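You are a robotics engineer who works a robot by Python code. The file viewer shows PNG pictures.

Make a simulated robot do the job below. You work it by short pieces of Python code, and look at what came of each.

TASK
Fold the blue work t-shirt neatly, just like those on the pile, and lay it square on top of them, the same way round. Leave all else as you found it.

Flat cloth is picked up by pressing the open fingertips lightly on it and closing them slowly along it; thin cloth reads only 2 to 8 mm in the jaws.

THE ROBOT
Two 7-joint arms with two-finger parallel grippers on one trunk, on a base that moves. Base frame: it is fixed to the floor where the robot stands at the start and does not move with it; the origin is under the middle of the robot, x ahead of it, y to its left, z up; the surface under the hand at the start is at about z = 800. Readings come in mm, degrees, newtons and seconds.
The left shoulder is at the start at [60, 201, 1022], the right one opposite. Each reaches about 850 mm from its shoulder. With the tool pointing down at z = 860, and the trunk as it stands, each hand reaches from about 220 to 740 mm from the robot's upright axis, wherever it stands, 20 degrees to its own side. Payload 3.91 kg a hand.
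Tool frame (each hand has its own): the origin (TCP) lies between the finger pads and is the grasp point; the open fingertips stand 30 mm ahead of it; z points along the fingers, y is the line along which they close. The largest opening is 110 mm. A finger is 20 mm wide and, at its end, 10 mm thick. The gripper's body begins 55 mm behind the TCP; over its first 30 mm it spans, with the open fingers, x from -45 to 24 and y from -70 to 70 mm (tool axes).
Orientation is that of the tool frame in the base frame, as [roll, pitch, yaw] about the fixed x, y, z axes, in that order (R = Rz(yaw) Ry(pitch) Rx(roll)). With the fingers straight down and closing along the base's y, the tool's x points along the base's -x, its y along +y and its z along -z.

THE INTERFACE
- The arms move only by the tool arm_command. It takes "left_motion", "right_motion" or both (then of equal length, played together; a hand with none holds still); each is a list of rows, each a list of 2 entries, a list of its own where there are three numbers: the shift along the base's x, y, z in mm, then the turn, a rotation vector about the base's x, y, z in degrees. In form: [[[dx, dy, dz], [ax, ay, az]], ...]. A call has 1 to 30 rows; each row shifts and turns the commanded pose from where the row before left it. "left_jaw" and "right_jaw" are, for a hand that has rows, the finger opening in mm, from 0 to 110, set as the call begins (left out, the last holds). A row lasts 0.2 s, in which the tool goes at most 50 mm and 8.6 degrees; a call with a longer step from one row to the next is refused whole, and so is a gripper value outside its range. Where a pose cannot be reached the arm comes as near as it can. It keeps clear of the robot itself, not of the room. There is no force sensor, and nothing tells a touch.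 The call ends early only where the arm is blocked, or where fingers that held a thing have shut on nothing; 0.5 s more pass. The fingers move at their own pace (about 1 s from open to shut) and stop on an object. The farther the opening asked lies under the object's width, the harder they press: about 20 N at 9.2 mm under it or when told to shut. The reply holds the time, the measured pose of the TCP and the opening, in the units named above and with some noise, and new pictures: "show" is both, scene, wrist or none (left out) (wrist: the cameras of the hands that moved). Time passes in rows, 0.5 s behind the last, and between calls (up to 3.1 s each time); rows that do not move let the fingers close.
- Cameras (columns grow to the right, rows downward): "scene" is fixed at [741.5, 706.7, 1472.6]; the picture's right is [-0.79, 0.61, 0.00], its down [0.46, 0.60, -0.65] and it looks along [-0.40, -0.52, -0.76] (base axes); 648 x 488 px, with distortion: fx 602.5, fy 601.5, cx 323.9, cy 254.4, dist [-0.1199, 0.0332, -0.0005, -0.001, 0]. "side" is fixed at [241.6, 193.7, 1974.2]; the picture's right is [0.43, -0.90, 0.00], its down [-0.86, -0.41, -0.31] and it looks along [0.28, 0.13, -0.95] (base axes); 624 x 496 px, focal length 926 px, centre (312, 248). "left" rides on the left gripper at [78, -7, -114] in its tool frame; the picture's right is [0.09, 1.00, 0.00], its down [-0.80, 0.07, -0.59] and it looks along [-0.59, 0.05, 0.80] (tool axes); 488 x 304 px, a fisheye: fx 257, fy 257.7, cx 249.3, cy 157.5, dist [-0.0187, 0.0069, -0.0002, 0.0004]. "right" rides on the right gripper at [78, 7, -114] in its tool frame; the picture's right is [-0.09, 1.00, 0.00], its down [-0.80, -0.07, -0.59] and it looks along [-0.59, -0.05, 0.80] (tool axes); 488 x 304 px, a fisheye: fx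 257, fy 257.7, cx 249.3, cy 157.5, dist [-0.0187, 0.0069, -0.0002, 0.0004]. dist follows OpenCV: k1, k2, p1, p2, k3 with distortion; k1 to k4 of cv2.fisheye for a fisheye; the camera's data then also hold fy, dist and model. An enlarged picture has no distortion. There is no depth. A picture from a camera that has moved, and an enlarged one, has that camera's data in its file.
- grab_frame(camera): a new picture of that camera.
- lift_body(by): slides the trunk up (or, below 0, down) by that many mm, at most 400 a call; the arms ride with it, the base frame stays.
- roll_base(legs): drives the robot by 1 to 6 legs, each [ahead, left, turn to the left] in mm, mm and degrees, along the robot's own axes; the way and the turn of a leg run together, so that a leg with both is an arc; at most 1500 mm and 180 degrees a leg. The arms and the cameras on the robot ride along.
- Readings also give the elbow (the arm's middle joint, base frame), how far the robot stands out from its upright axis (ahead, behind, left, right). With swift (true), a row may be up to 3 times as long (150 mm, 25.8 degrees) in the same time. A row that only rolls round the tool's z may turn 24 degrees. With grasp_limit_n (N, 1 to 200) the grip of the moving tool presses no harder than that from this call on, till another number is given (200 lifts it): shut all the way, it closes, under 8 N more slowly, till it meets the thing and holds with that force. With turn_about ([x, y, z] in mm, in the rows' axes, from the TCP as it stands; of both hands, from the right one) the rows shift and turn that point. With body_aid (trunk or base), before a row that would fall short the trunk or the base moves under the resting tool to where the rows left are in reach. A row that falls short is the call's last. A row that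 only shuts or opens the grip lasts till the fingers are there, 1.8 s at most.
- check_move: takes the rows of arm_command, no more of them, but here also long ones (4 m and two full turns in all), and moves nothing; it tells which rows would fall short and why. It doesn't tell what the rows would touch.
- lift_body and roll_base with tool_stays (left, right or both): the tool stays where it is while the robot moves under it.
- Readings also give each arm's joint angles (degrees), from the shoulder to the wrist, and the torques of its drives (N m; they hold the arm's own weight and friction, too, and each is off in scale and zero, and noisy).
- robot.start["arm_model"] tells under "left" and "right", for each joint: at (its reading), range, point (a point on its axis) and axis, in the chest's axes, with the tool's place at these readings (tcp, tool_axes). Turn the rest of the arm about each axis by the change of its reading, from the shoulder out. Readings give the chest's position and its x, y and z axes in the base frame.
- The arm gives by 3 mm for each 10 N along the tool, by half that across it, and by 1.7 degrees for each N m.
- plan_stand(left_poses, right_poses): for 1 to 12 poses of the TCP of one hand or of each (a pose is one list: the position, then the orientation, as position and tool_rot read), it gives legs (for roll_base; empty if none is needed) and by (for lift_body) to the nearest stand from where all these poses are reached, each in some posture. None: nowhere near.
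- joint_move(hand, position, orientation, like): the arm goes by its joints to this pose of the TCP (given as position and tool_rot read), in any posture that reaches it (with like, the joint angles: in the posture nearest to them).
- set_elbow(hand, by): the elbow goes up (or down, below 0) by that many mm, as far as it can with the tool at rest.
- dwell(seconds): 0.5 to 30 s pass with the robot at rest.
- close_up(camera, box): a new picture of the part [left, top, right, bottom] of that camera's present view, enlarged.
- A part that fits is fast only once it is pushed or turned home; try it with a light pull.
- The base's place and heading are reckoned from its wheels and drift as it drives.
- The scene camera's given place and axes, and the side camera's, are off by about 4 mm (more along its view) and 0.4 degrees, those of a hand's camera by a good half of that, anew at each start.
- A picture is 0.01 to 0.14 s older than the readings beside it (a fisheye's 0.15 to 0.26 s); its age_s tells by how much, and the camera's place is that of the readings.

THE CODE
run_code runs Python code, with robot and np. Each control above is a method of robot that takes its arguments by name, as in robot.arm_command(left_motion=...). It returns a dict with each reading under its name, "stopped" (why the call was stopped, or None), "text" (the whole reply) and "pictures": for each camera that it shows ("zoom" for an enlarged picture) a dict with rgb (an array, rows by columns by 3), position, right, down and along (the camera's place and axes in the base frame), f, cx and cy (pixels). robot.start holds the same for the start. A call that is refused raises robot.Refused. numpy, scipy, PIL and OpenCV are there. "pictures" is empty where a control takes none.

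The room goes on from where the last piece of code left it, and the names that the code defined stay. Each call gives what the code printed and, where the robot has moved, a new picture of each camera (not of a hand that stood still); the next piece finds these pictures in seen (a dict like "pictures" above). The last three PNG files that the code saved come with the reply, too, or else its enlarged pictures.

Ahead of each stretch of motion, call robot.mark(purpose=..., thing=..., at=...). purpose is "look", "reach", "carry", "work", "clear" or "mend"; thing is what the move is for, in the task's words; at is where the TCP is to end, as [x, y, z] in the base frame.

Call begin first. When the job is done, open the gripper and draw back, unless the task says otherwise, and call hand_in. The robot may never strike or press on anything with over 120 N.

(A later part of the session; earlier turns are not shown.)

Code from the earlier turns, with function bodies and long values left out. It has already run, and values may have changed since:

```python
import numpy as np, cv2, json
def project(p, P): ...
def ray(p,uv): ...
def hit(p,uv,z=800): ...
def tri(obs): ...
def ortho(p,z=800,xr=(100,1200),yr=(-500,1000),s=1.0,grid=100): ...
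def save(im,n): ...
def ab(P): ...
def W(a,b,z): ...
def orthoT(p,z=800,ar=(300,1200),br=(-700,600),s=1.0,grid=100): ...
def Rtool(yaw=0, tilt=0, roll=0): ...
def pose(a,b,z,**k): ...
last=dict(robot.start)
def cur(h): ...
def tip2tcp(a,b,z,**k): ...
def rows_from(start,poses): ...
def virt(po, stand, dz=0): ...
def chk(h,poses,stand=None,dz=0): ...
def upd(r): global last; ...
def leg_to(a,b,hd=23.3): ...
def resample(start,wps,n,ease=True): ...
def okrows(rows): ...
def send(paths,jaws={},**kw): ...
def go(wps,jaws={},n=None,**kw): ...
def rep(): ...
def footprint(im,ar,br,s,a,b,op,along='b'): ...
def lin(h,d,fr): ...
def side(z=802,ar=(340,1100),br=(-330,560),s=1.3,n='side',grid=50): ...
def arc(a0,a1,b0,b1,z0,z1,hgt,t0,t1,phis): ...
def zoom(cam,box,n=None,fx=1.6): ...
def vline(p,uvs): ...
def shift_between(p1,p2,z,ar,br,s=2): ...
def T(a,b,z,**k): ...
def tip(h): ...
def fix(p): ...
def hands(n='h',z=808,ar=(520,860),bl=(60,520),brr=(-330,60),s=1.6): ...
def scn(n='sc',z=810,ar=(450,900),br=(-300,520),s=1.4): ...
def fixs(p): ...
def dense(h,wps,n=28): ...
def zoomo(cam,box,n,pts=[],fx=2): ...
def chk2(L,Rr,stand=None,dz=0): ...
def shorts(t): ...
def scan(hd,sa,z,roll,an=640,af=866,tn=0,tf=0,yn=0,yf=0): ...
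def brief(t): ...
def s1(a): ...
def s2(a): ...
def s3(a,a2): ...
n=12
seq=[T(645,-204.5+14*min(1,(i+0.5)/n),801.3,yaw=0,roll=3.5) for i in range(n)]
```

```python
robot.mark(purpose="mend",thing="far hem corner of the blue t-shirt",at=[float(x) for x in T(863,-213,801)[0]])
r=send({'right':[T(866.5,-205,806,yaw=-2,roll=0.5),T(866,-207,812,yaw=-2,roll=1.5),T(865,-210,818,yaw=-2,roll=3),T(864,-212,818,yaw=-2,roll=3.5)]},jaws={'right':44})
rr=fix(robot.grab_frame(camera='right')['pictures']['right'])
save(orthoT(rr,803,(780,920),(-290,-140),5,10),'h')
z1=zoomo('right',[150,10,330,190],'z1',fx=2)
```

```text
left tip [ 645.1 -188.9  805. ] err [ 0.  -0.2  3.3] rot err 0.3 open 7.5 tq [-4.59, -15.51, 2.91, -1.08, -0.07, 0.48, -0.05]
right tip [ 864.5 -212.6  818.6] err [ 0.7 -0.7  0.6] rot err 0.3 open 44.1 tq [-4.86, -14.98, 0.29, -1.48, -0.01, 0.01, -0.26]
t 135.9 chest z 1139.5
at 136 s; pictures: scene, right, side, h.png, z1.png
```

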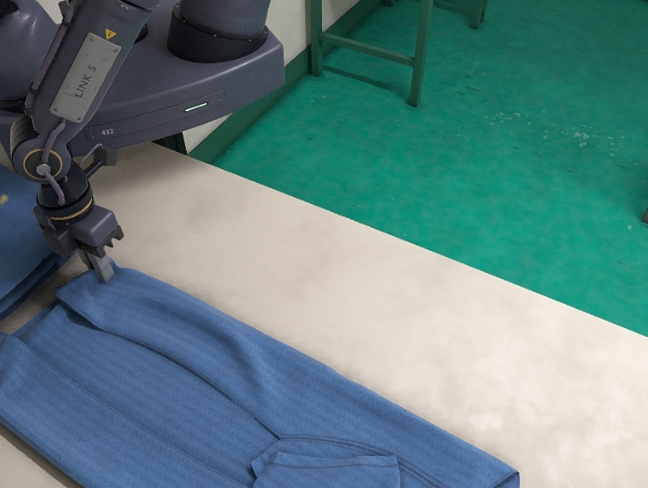

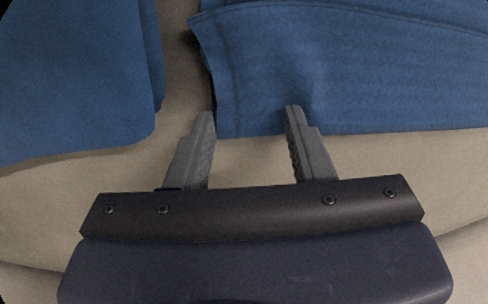

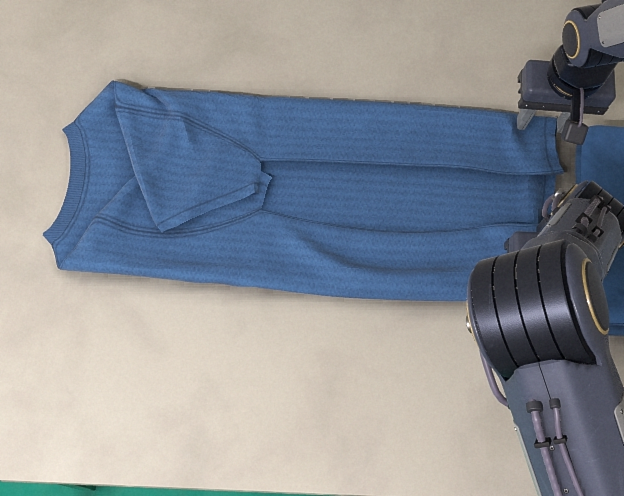

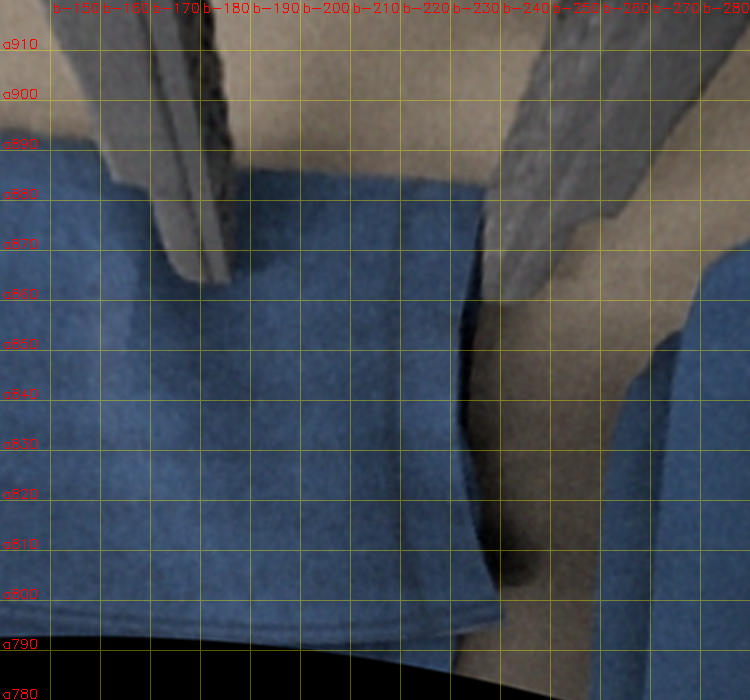

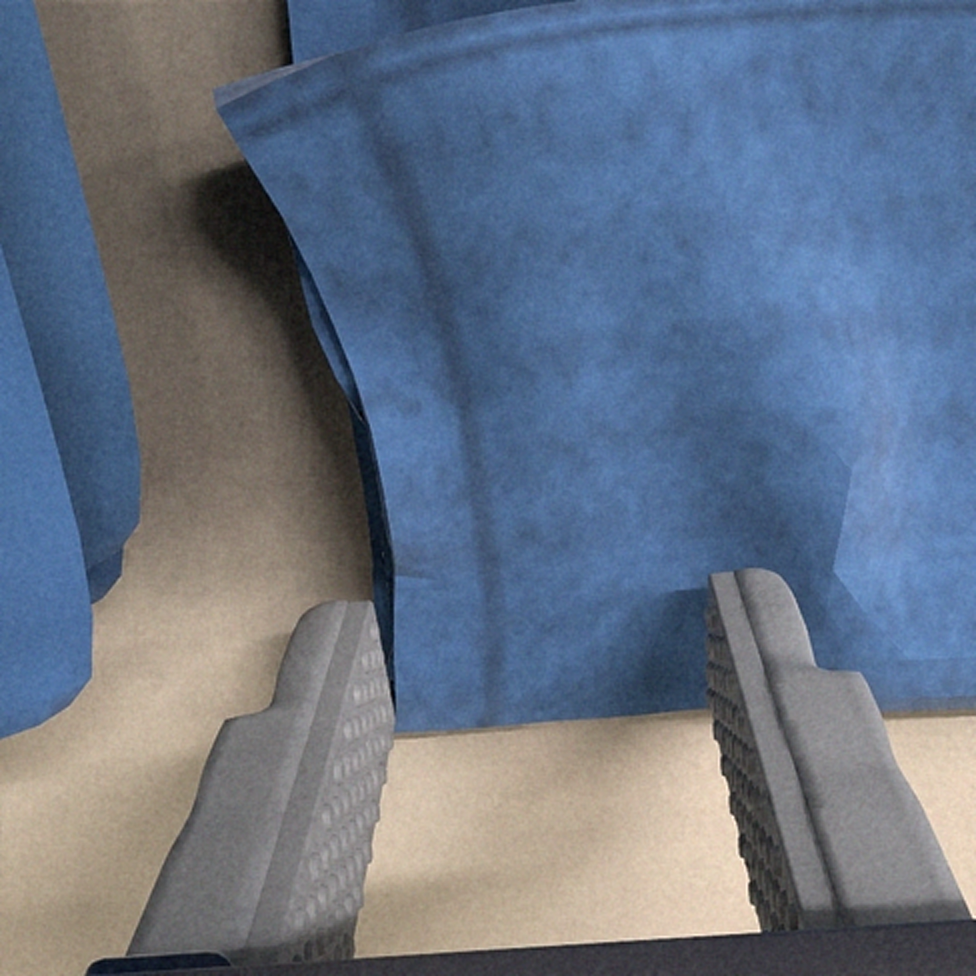

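```python
seq=[T(863,-213.5,810,yaw=-2,roll=5),T(863,-213.5,803,yaw=-2,roll=5.5),T(863,-213.5,800.3,yaw=-2,roll=5.5)]
r=send({'right':seq})
z1=zoomo('right',[150,10,330,190],'z0',fx=1.5)
n=12
seq=[T(863,-213.5+14*min(1,(i+0.5)/n),800.8,yaw=-2,roll=5.5) for i in range(n)]
r=send({'right':seq},jaws={'right':0},grasp_limit_n=7)
z1=zoomo('right',[150,10,330,190],'z1',fx=1.5)
```

```text
left tip [ 644.7 -188.8  805.1] err [-0.4 -0.1  3.4] rot err 0.2 open 7.5 tq [-4.25, -14.53, 3.0, -0.64, 0.16, 0.48, -0.14]
right tip [ 863.2 -214.6  805.6] err [ 0.3 -1.2  5.3] rot err 0.2 open 44.1 tq [-3.75, -9.84, 0.32, -0.88, -0.18, -0.44, -0.19]
t 136.8 chest z 1139.9
left tip [ 644.9 -188.8  805. ] err [-0.2 -0.1  3.3] rot err 0.2 open 7.5 tq [-4.35, -15.15, 2.85, -1.21, 0.02, 0.33, -0.07]
right tip [ 863.1 -201.1  804.1] err [ 0.1 -1.1  3.3] rot err 0.2 open 3.2 tq [-5.82, -11.38, 1.15, -0.77, 0.04, -0.12, -0.09]
t 142.6 chest z 1139.6
at 143 s; pictures: scene, right, side, z0.png, z1.png
```

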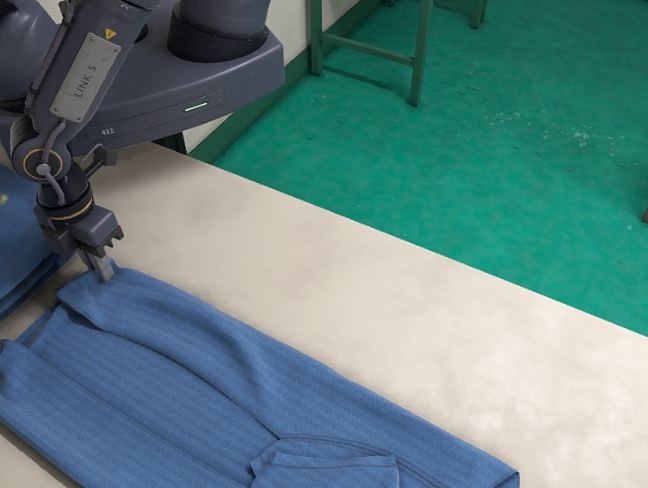

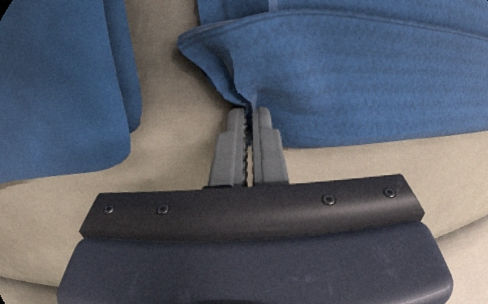

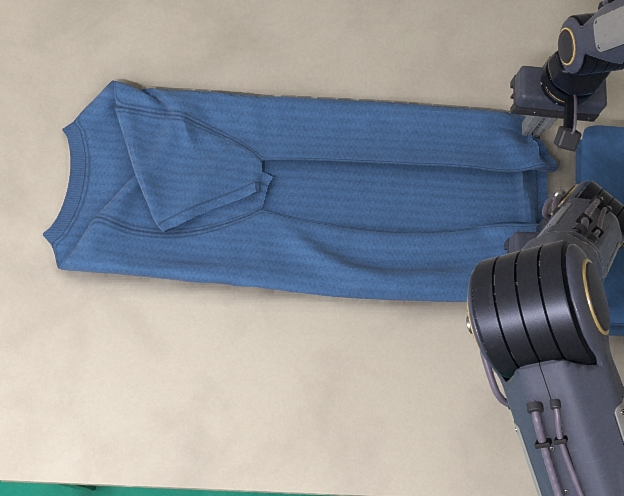

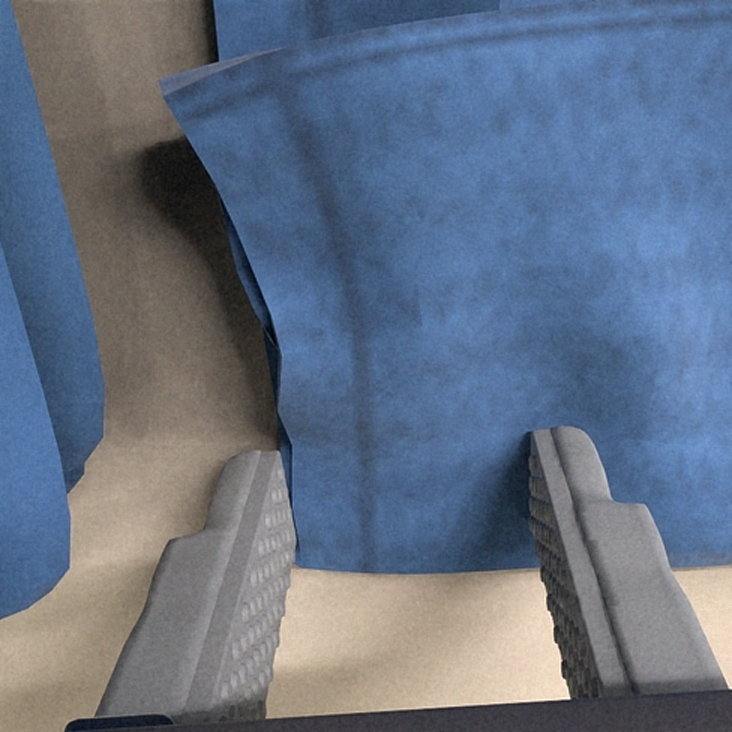

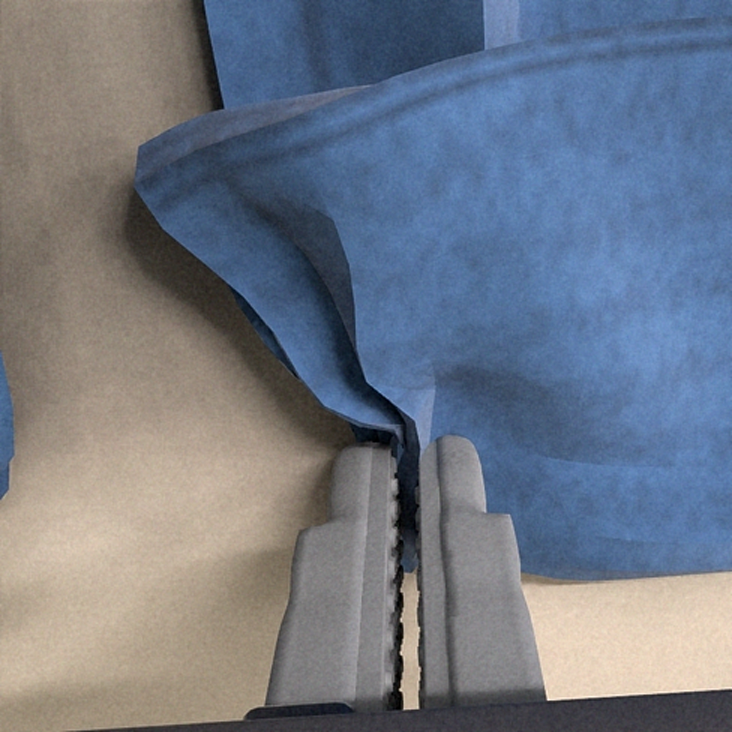

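```python
robot.mark(purpose="work",thing="blue t-shirt: fold the hem up to the collar",at=[float(x) for x in T(645,200,825,roll=-35)[0]])
r=go({'left':[T(645,-187,830,yaw=0,roll=5),T(644,-186,870,yaw=0,roll=5)],'right':[T(863,-198,830,yaw=-2,roll=5),T(864,-196,870,yaw=-2,roll=5)]},jaws={'left':0,'right':0},n=6,grasp_limit_n=20)
z1=zoomo('right',[130,0,350,200],'z1',fx=2)
z2=zoomo('scene',[0,200,200,400],'z2',fx=2)
```

```text
left tip [ 643.6 -185.2  870.7] err [-0.5  0.8  0.7] rot err 0.1 open 7.0 tq [-6.07, -17.47, 5.02, -2.25, 0.17, 0.34, -0.07]
right tip [ 863.9 -196.4  870.2] err [ 0.1 -0.4  0.2] rot err 0.3 open 2.9 tq [-4.91, -13.98, -0.03, -2.22, -0.16, -0.25, -0.24]
t 144.3 chest z 1139.5
at 144 s; pictures: scene, right, left, side, z1.png, z2.png
```

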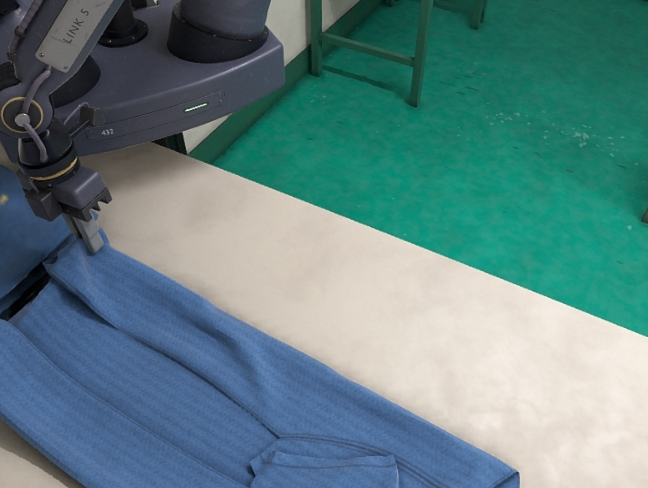

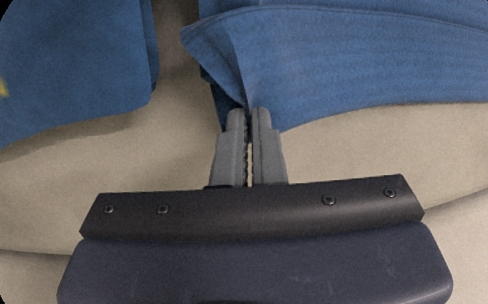

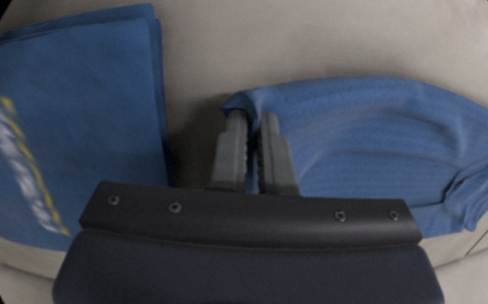

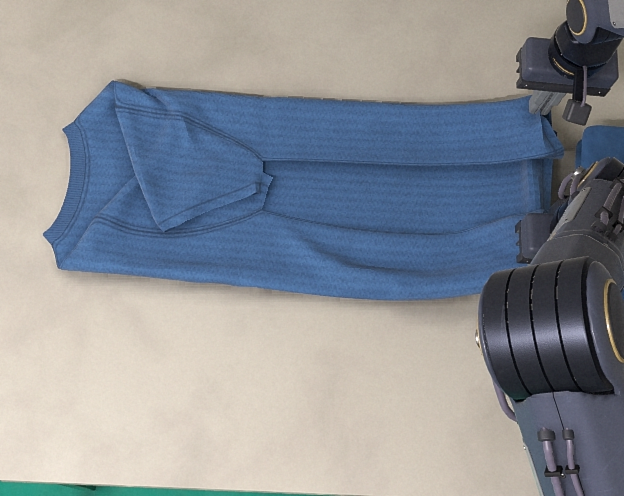

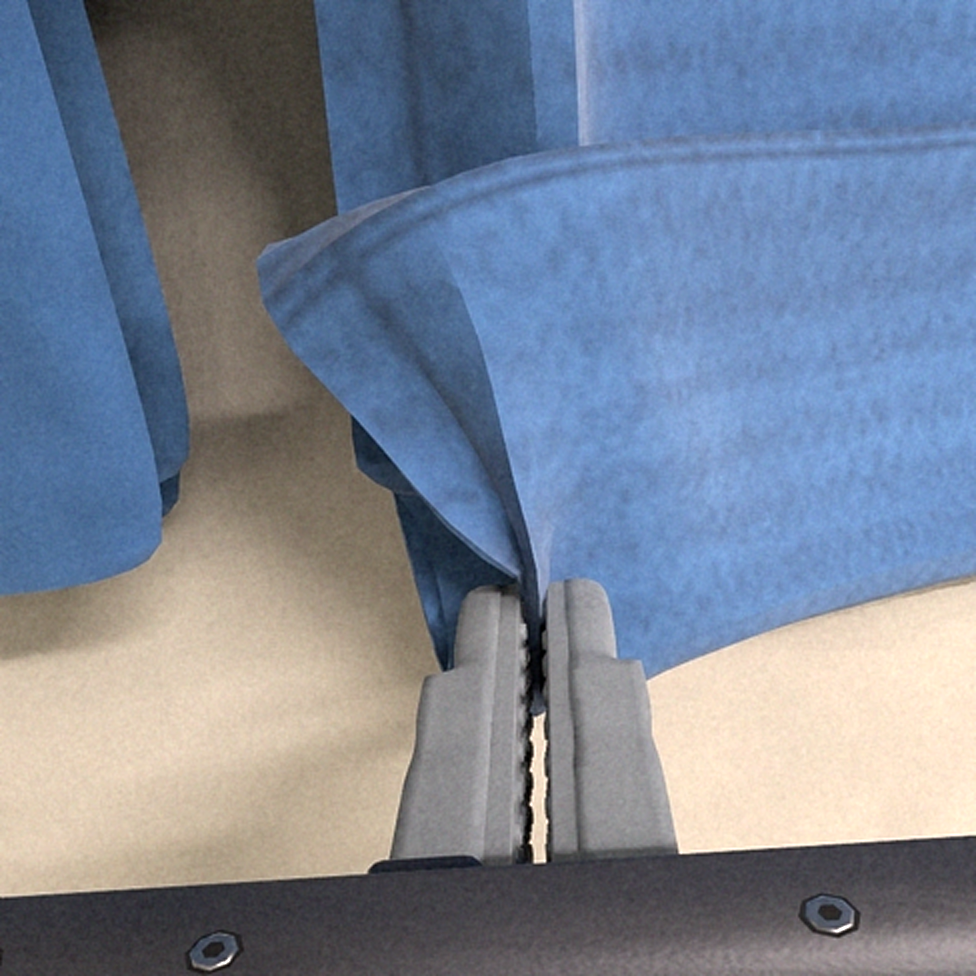

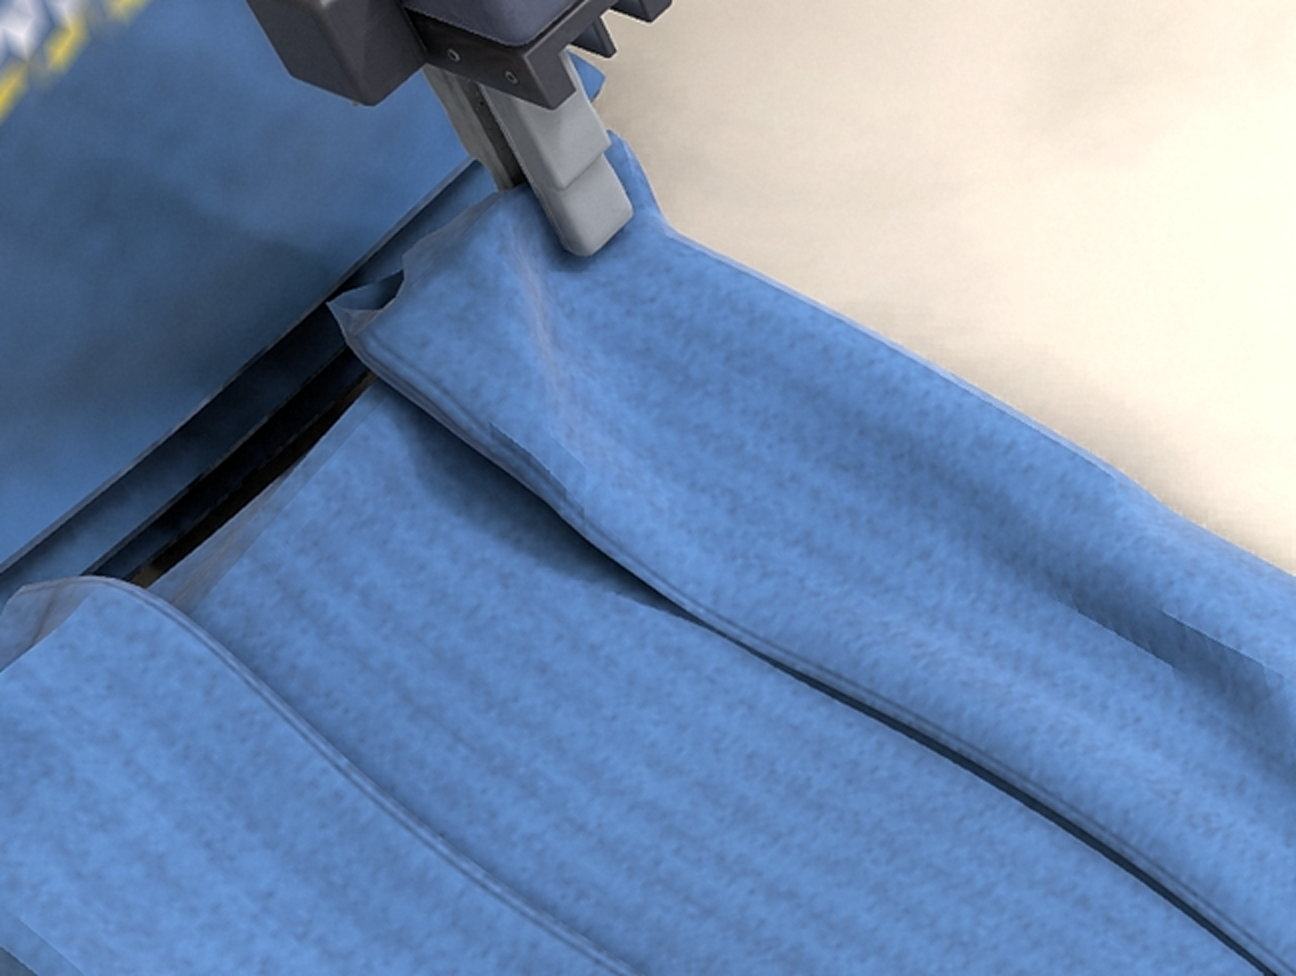

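```python
wl=[T(642,-186,960,yaw=0,roll=5),T(641,-186,1105,yaw=0,roll=3)]
wr=[T(866,-190,960,yaw=-1,roll=5),T(868,-188,1105,yaw=0,roll=3)]
print(brief(robot.check_move(left_motion=rows_from(cur('left'),dense('left',wl,10)),right_motion=rows_from(cur('right'),dense('right',wr,10)))['text']))
```

```text
every row is in reach
at 144 s; pictures: scene, side
```

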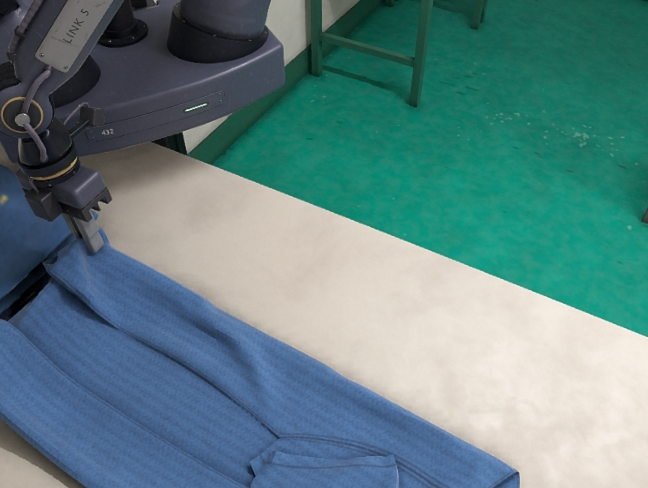

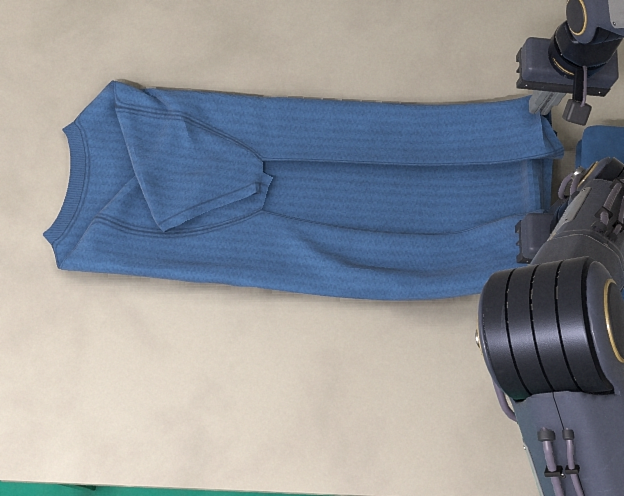

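```python
wl=[T(642,-186,960,yaw=0,roll=5),T(641,-186,1105,yaw=0,roll=3)]
wr=[T(866,-194,960,yaw=-1,roll=5),T(868,-193,1105,yaw=-1,roll=3)]
r=go({'left':wl,'right':wr},n=14)
p=side(z=803,ar=(500,1000),br=(-300,480),s=1.5)
ps=robot.grab_frame(camera='scene')['pictures']['scene']
save(cv2.resize(ps['rgb'],None,fx=1.6,fy=1.6),'scene')
```

```text
left tip [ 640.9 -185.7 1105. ] err [-0.   0.2  0. ] rot err 0.2 open 7.0 tq [-5.37, -15.08, 4.93, -3.97, 0.11, 0.23, -0.06]
right tip [ 868.3 -193.1 1104.6] err [ 0.3 -0.1 -0.4] rot err 0.2 open 2.9 tq [-4.6, -7.46, 0.53, -4.9, -0.15, -0.21, -0.21]
t 148.2 chest z 1140.0
at 148 s; pictures: scene, right, left, side, side.png, scene.png
```

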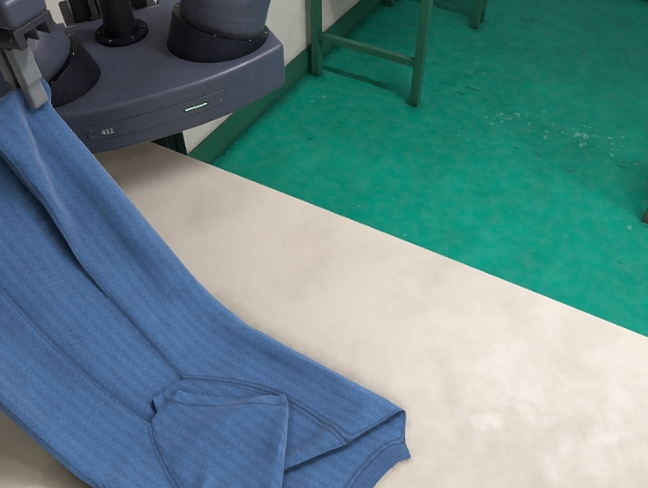

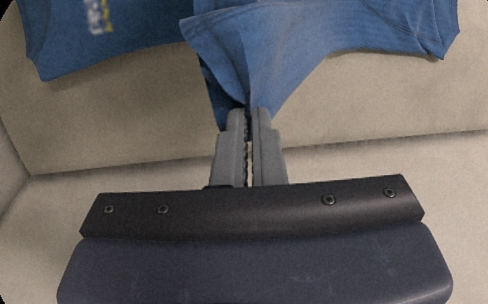

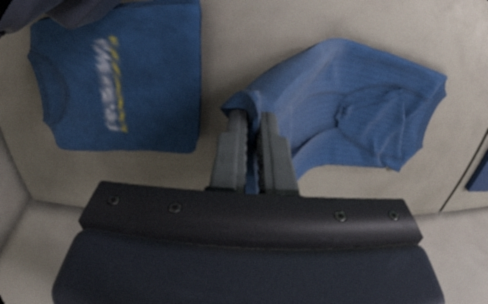

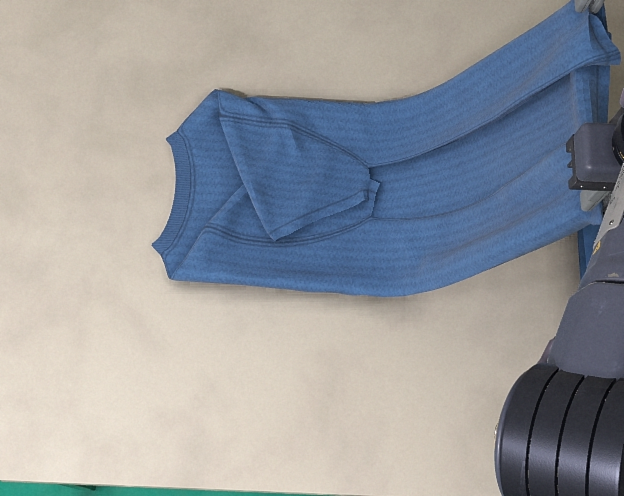

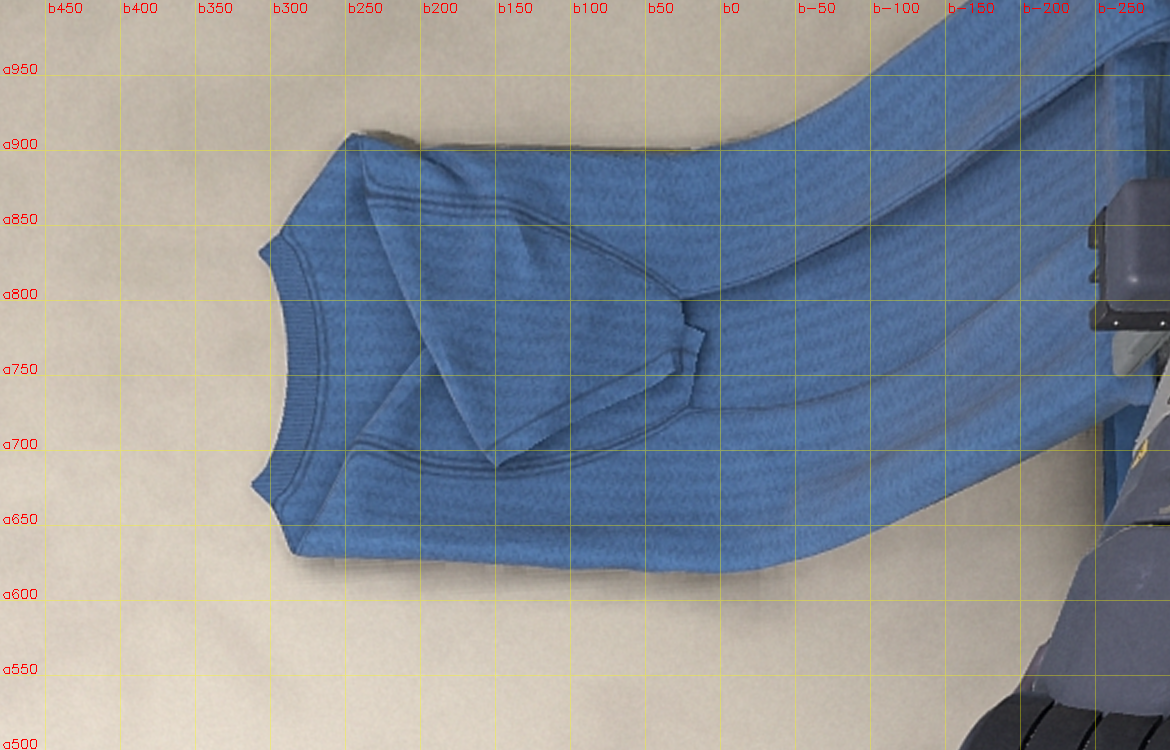

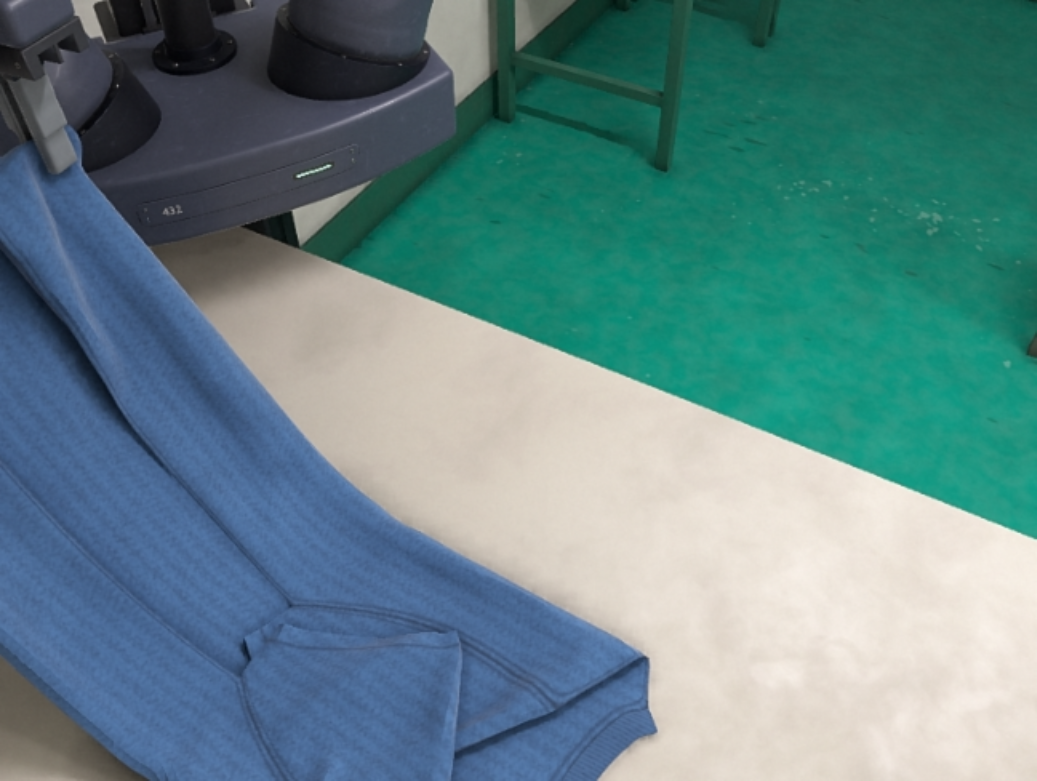

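```python
l=fix(robot.grab_frame(camera='left')['pictures']['left'])
zp=fix(robot.close_up(camera='left',box=[10,0,220,180])['pictures']['zoom'])
PILE_L=zp
im=orthoT(zp,849,(540,900),(-640,-210),2.6,50)
save(np.clip(im.astype(float)*1.6,0,255).astype(np.uint8),'pile')
zr=fix(robot.close_up(camera='right',box=[10,0,220,120])['pictures']['zoom'])
PILE_R=zr
im=orthoT(zr,849,(540,900),(-640,-210),2.6,50)
save(np.clip(im.astype(float)*1.3,0,255).astype(np.uint8),'pileR')
z1=zoomo('side',[540,0,624,240],'z1',fx=2)
```

```text
at 148 s; pictures: pile.png, pileR.png, z1.png
```

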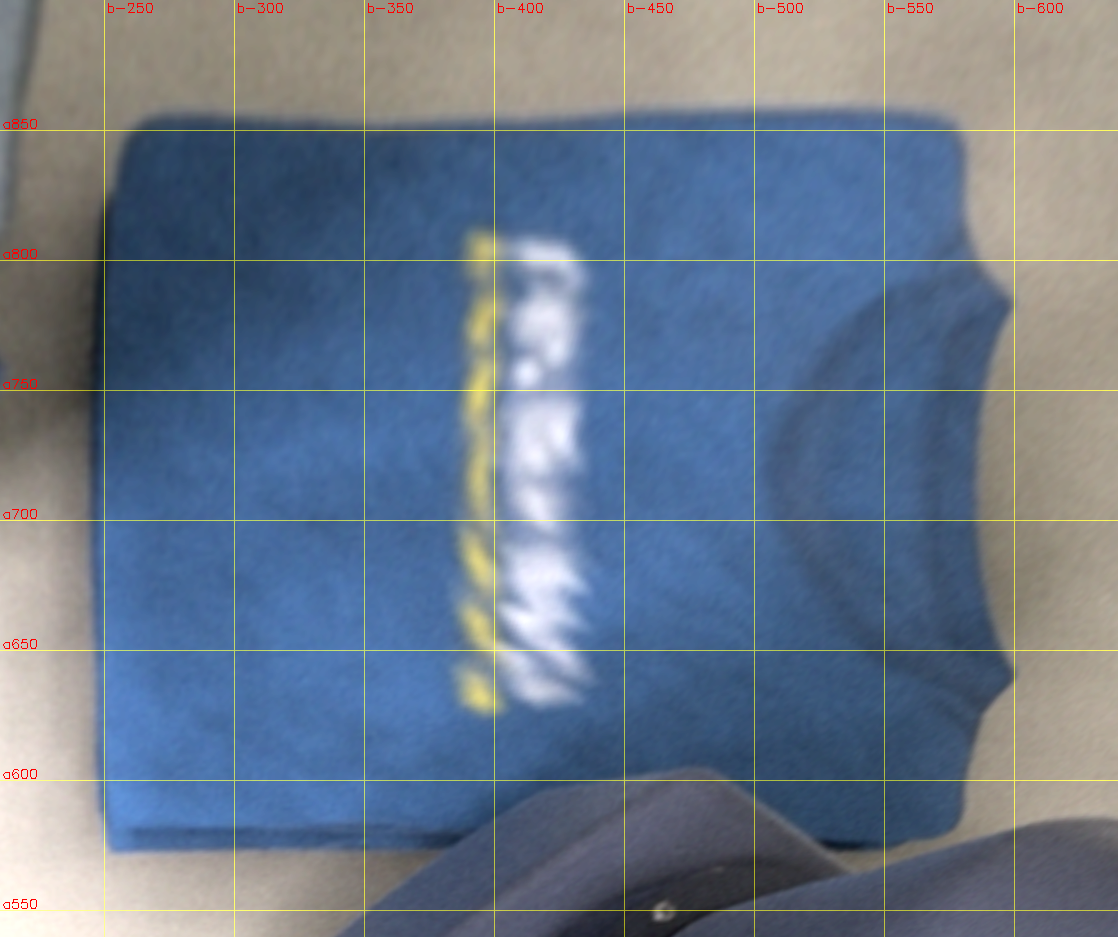

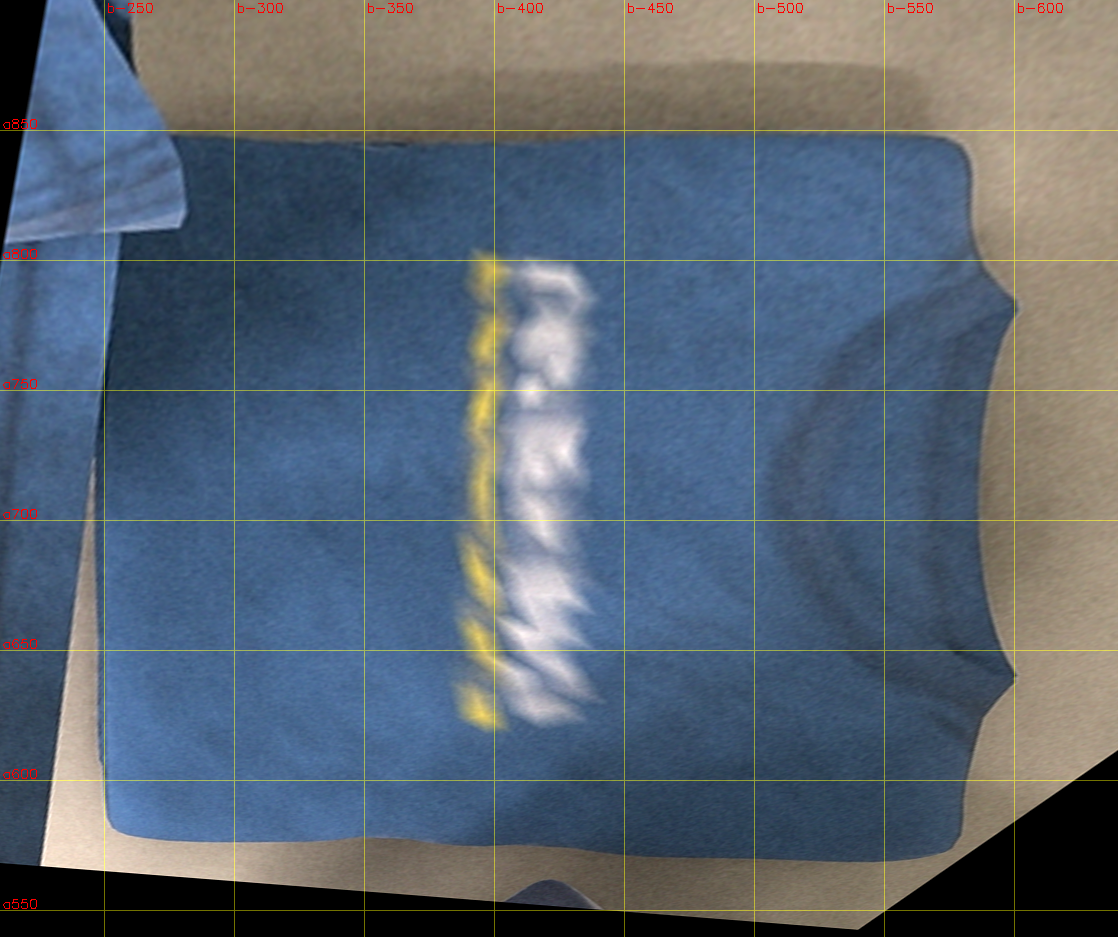

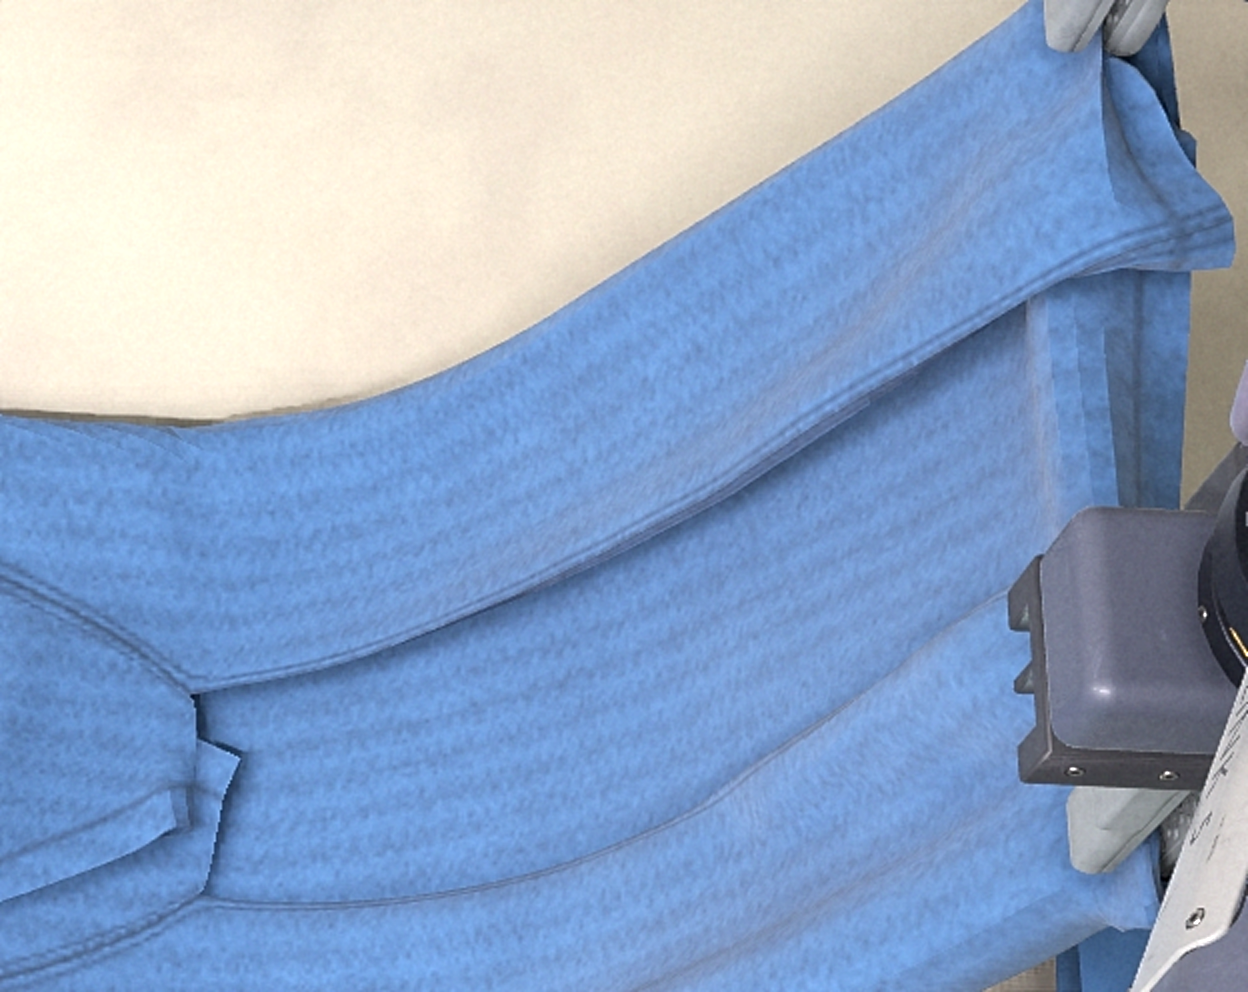

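```python
def foldpose(x,h,roll):
    f=np.clip(x/280,0,1)
    return T(642+9*f,-38+x,807+h,yaw=-1.5*f,roll=roll), T(869+9*f,-43+x+2*f,807+h,yaw=-1-0.5*f,roll=roll)
xs=[(0,298,0),(60,238,0),(140,158,-5),(220,78,-18),(262,35,-30),(280,14,-35)]
FL=[foldpose(*q)[0] for q in xs]; FR=[foldpose(*q)[1] for q in xs]
print('here:',brief(robot.check_move(left_motion=rows_from(cur('left'),dense('left',FL[:2],12)),right_motion=rows_from(cur('right'),dense('right',FR[:2],12)))['text']))
Ld=resample(FL[0],FL[1:],14,ease=False); Rd=resample(FR[0],FR[1:],14,ease=False)
for st in [(330,-100,55),(330,-70,55),(330,-40,55),(330,-70,45),(330,-40,45),(330,0,45)]:
    print(st,brief(chk2([FL[0]]+Ld,[FR[0]]+Rd,stand=st)))
```

```text
here: every row is in reach
(330, -100, 55) every row is in reach
(330, -70, 55) every row is in reach
(330, -40, 55) every row is in reach
(330, -70, 45) right hand would fall short: row 15 (row 15: joint 4 at its end (1 is at the shoulder); short by 10.0 mm and 2.0 degrees)
(330, -40, 45) every row is in reach
(330, 0, 45) every row is in reach
at 148 s; pictures: scene, side
```

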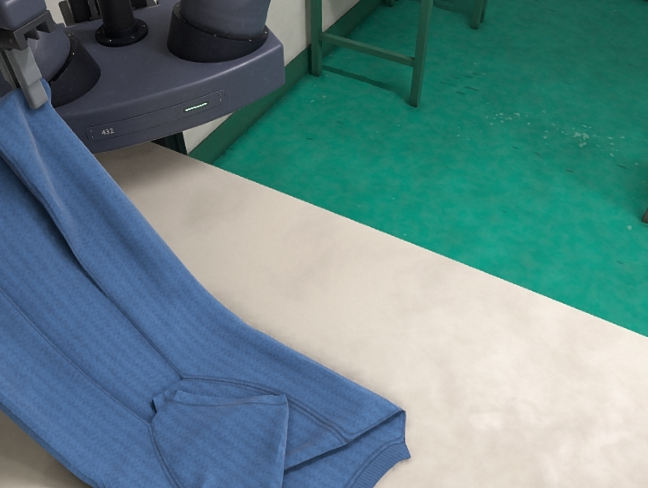

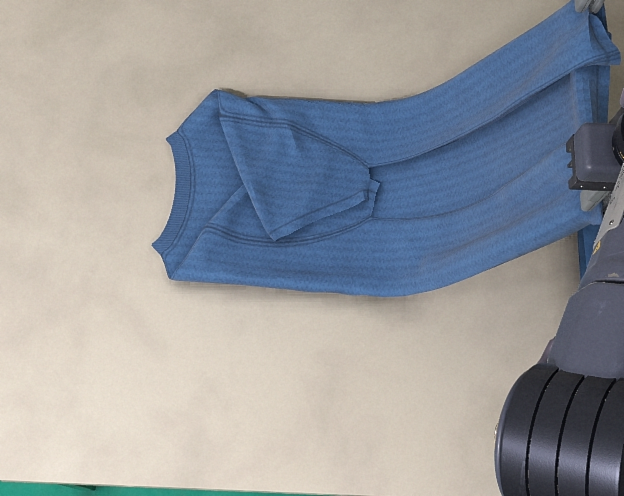

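```python
r=go({'left':[FL[0]],'right':[FR[0]]},n=9)
leg=leg_to(324,-105,hd=23.3+55); print(leg)
r=upd(robot.roll_base(legs=[leg],tool_stays='both'))
print(r['stopped']); print(r['text'][:600])
print(last['robot x, y, heading'], ab(np.array(list(last['robot x, y, heading'][:2])+[0])))
rep()
CMD={h:cur(h) for h in ('left','right')}
p=side(z=803,ar=(500,1000),br=(-300,480),s=1.5)
```

```text
left tip [ 641.3  -36.8 1105.1] err [-0.8  1.1  0.1] rot err 0.2 open 7.0 tq [-6.9, -16.44, 5.3, -3.89, 0.14, 0.2, -0.05]
right tip [ 868.1  -43.2 1105.1] err [-0.7 -0.3  0.1] rot err 0.4 open 2.9 tq [-5.36, -13.97, -0.4, -5.89, -0.09, -0.1, -0.22]
t 150.9 chest z 1140.0
[214.29072947995942, 149.33949280830382, 0.8999999999999915]
None
time_s: 156.8
left_position: [598.8, 213.0, 1135.3]
left_tool_rot: [179.8, 0.0, -156.9]
left_opening: 7.0
left_joint angles: [-47.8, 51.6, 36.0, 80.8, -32.7, 78.3, 35.6]
left_joint torques: [-3.9, -15.56, 4.85, -3.88, 0.12, 0.24, -0.1]
left_elbow: [299.0, 277.0, 1404.0]
right_position: [810.5, 297.1, 1135.5]
right_tool_rot: [179.9, -0.1, -157.6]
right_opening: 2.9
right_joint angles: [-32.4, 6.9, -59.8, 100.6, -12.8, 67.2, 33.1]
right_joint torques: [-2.58, -0.5, 2.1, -5.19, -0.05, -0.14, -0.27]
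right_elbow: [646.0, 59.0, 1463.0]
trunk travel left (down, up): [-584.0, 6.0]
robot x, y, heading:
[336.4, 31.1, 78.3] [ 321.3 -104.5    0. ]
left tip [ 640.2  -41.1 1105.3] err [-1.8 -3.2  0.3] rot err 0.3 open 7.0 tq [-3.9, -15.56, 4.85, -3.88, 0.12, 0.24, -0.1]
right tip [ 867.9  -47.7 1105.5] err [-1.1 -4.7  0.5] rot err 0.2 open 2.9 tq [-2.58, -0.5, 2.1, -5.19, -0.05, -0.14, -0.27]
t 156.8 chest z 1139.8
at 157 s; pictures: scene, right, left, side, side.png
```

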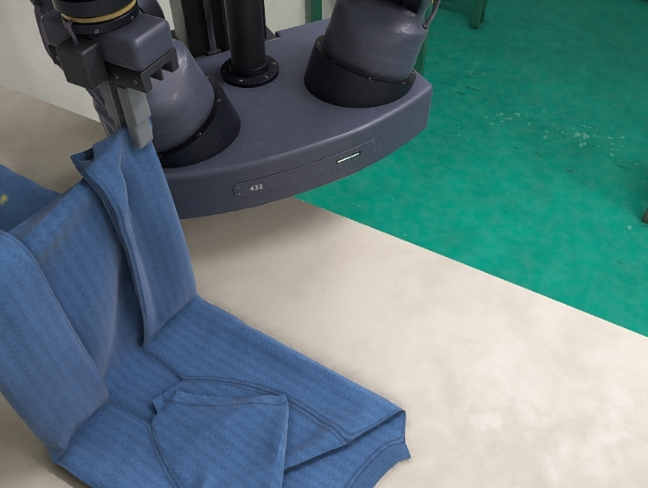

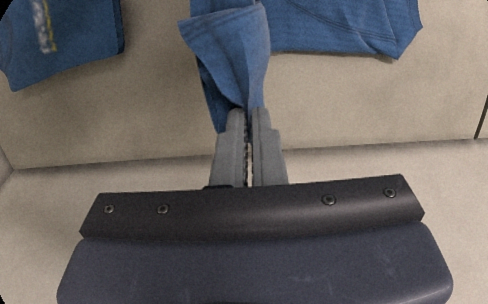

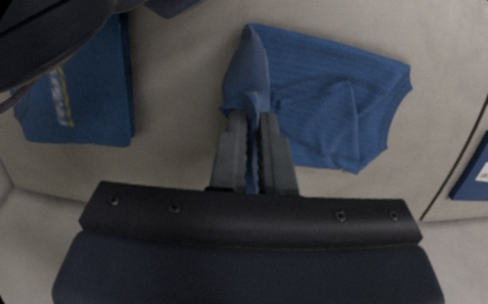

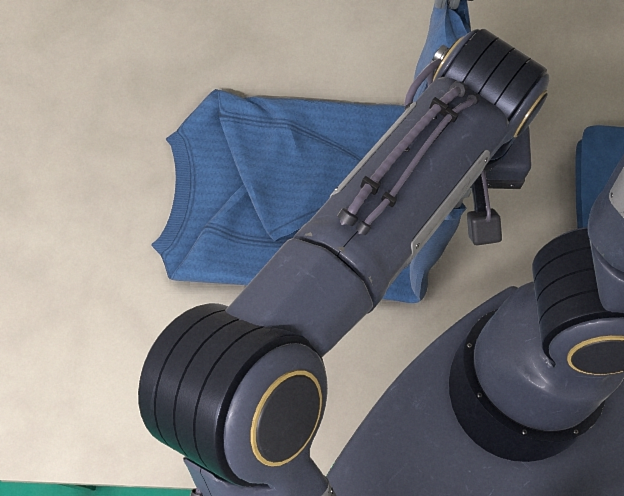

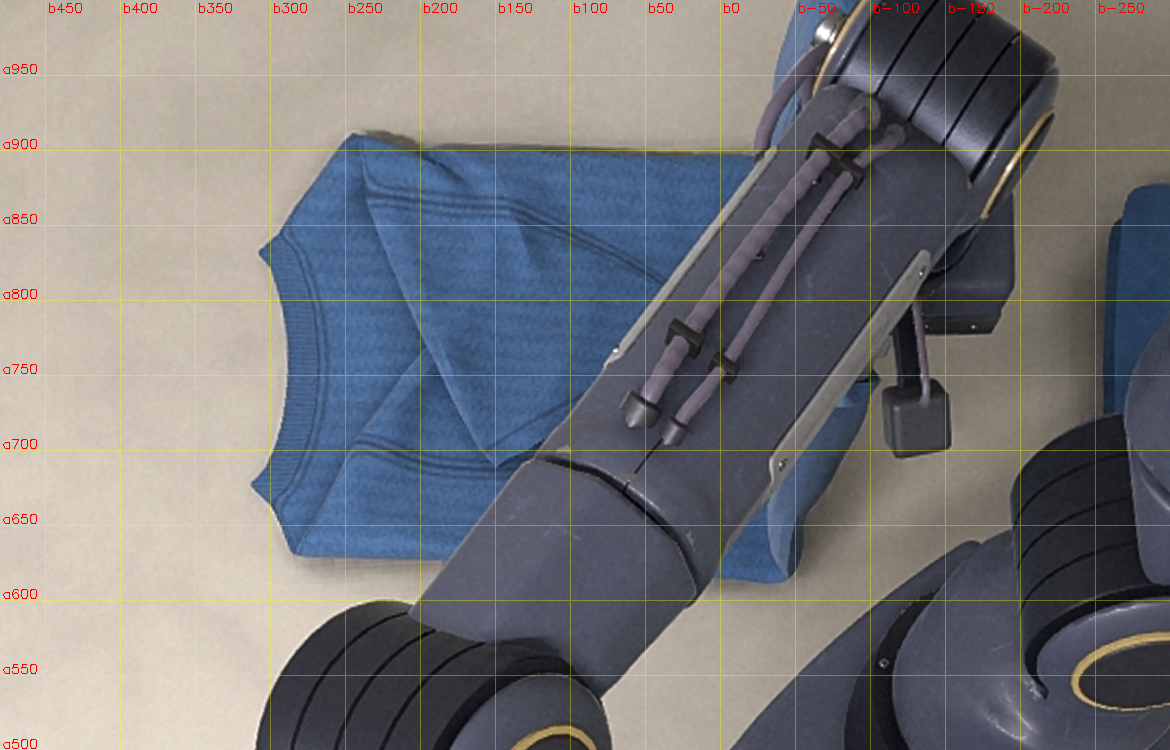

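```python
z2=zoomo('scene',[0,120,260,488],'z2',fx=2)
zl=fix(robot.close_up(camera='left',box=[230,10,440,190])['pictures']['zoom'])
zr=fix(robot.close_up(camera='right',box=[230,0,440,120])['pictures']['zoom'])
im=np.hstack([orthoT(zl,803,(590,950),(100,350),2.6,50),orthoT(zr,803,(590,950),(100,350),2.6,50)])
save(np.clip(im.astype(float)*1.4,0,255).astype(np.uint8),'h')
```

```text
at 157 s; pictures: z2.png, h.png
```

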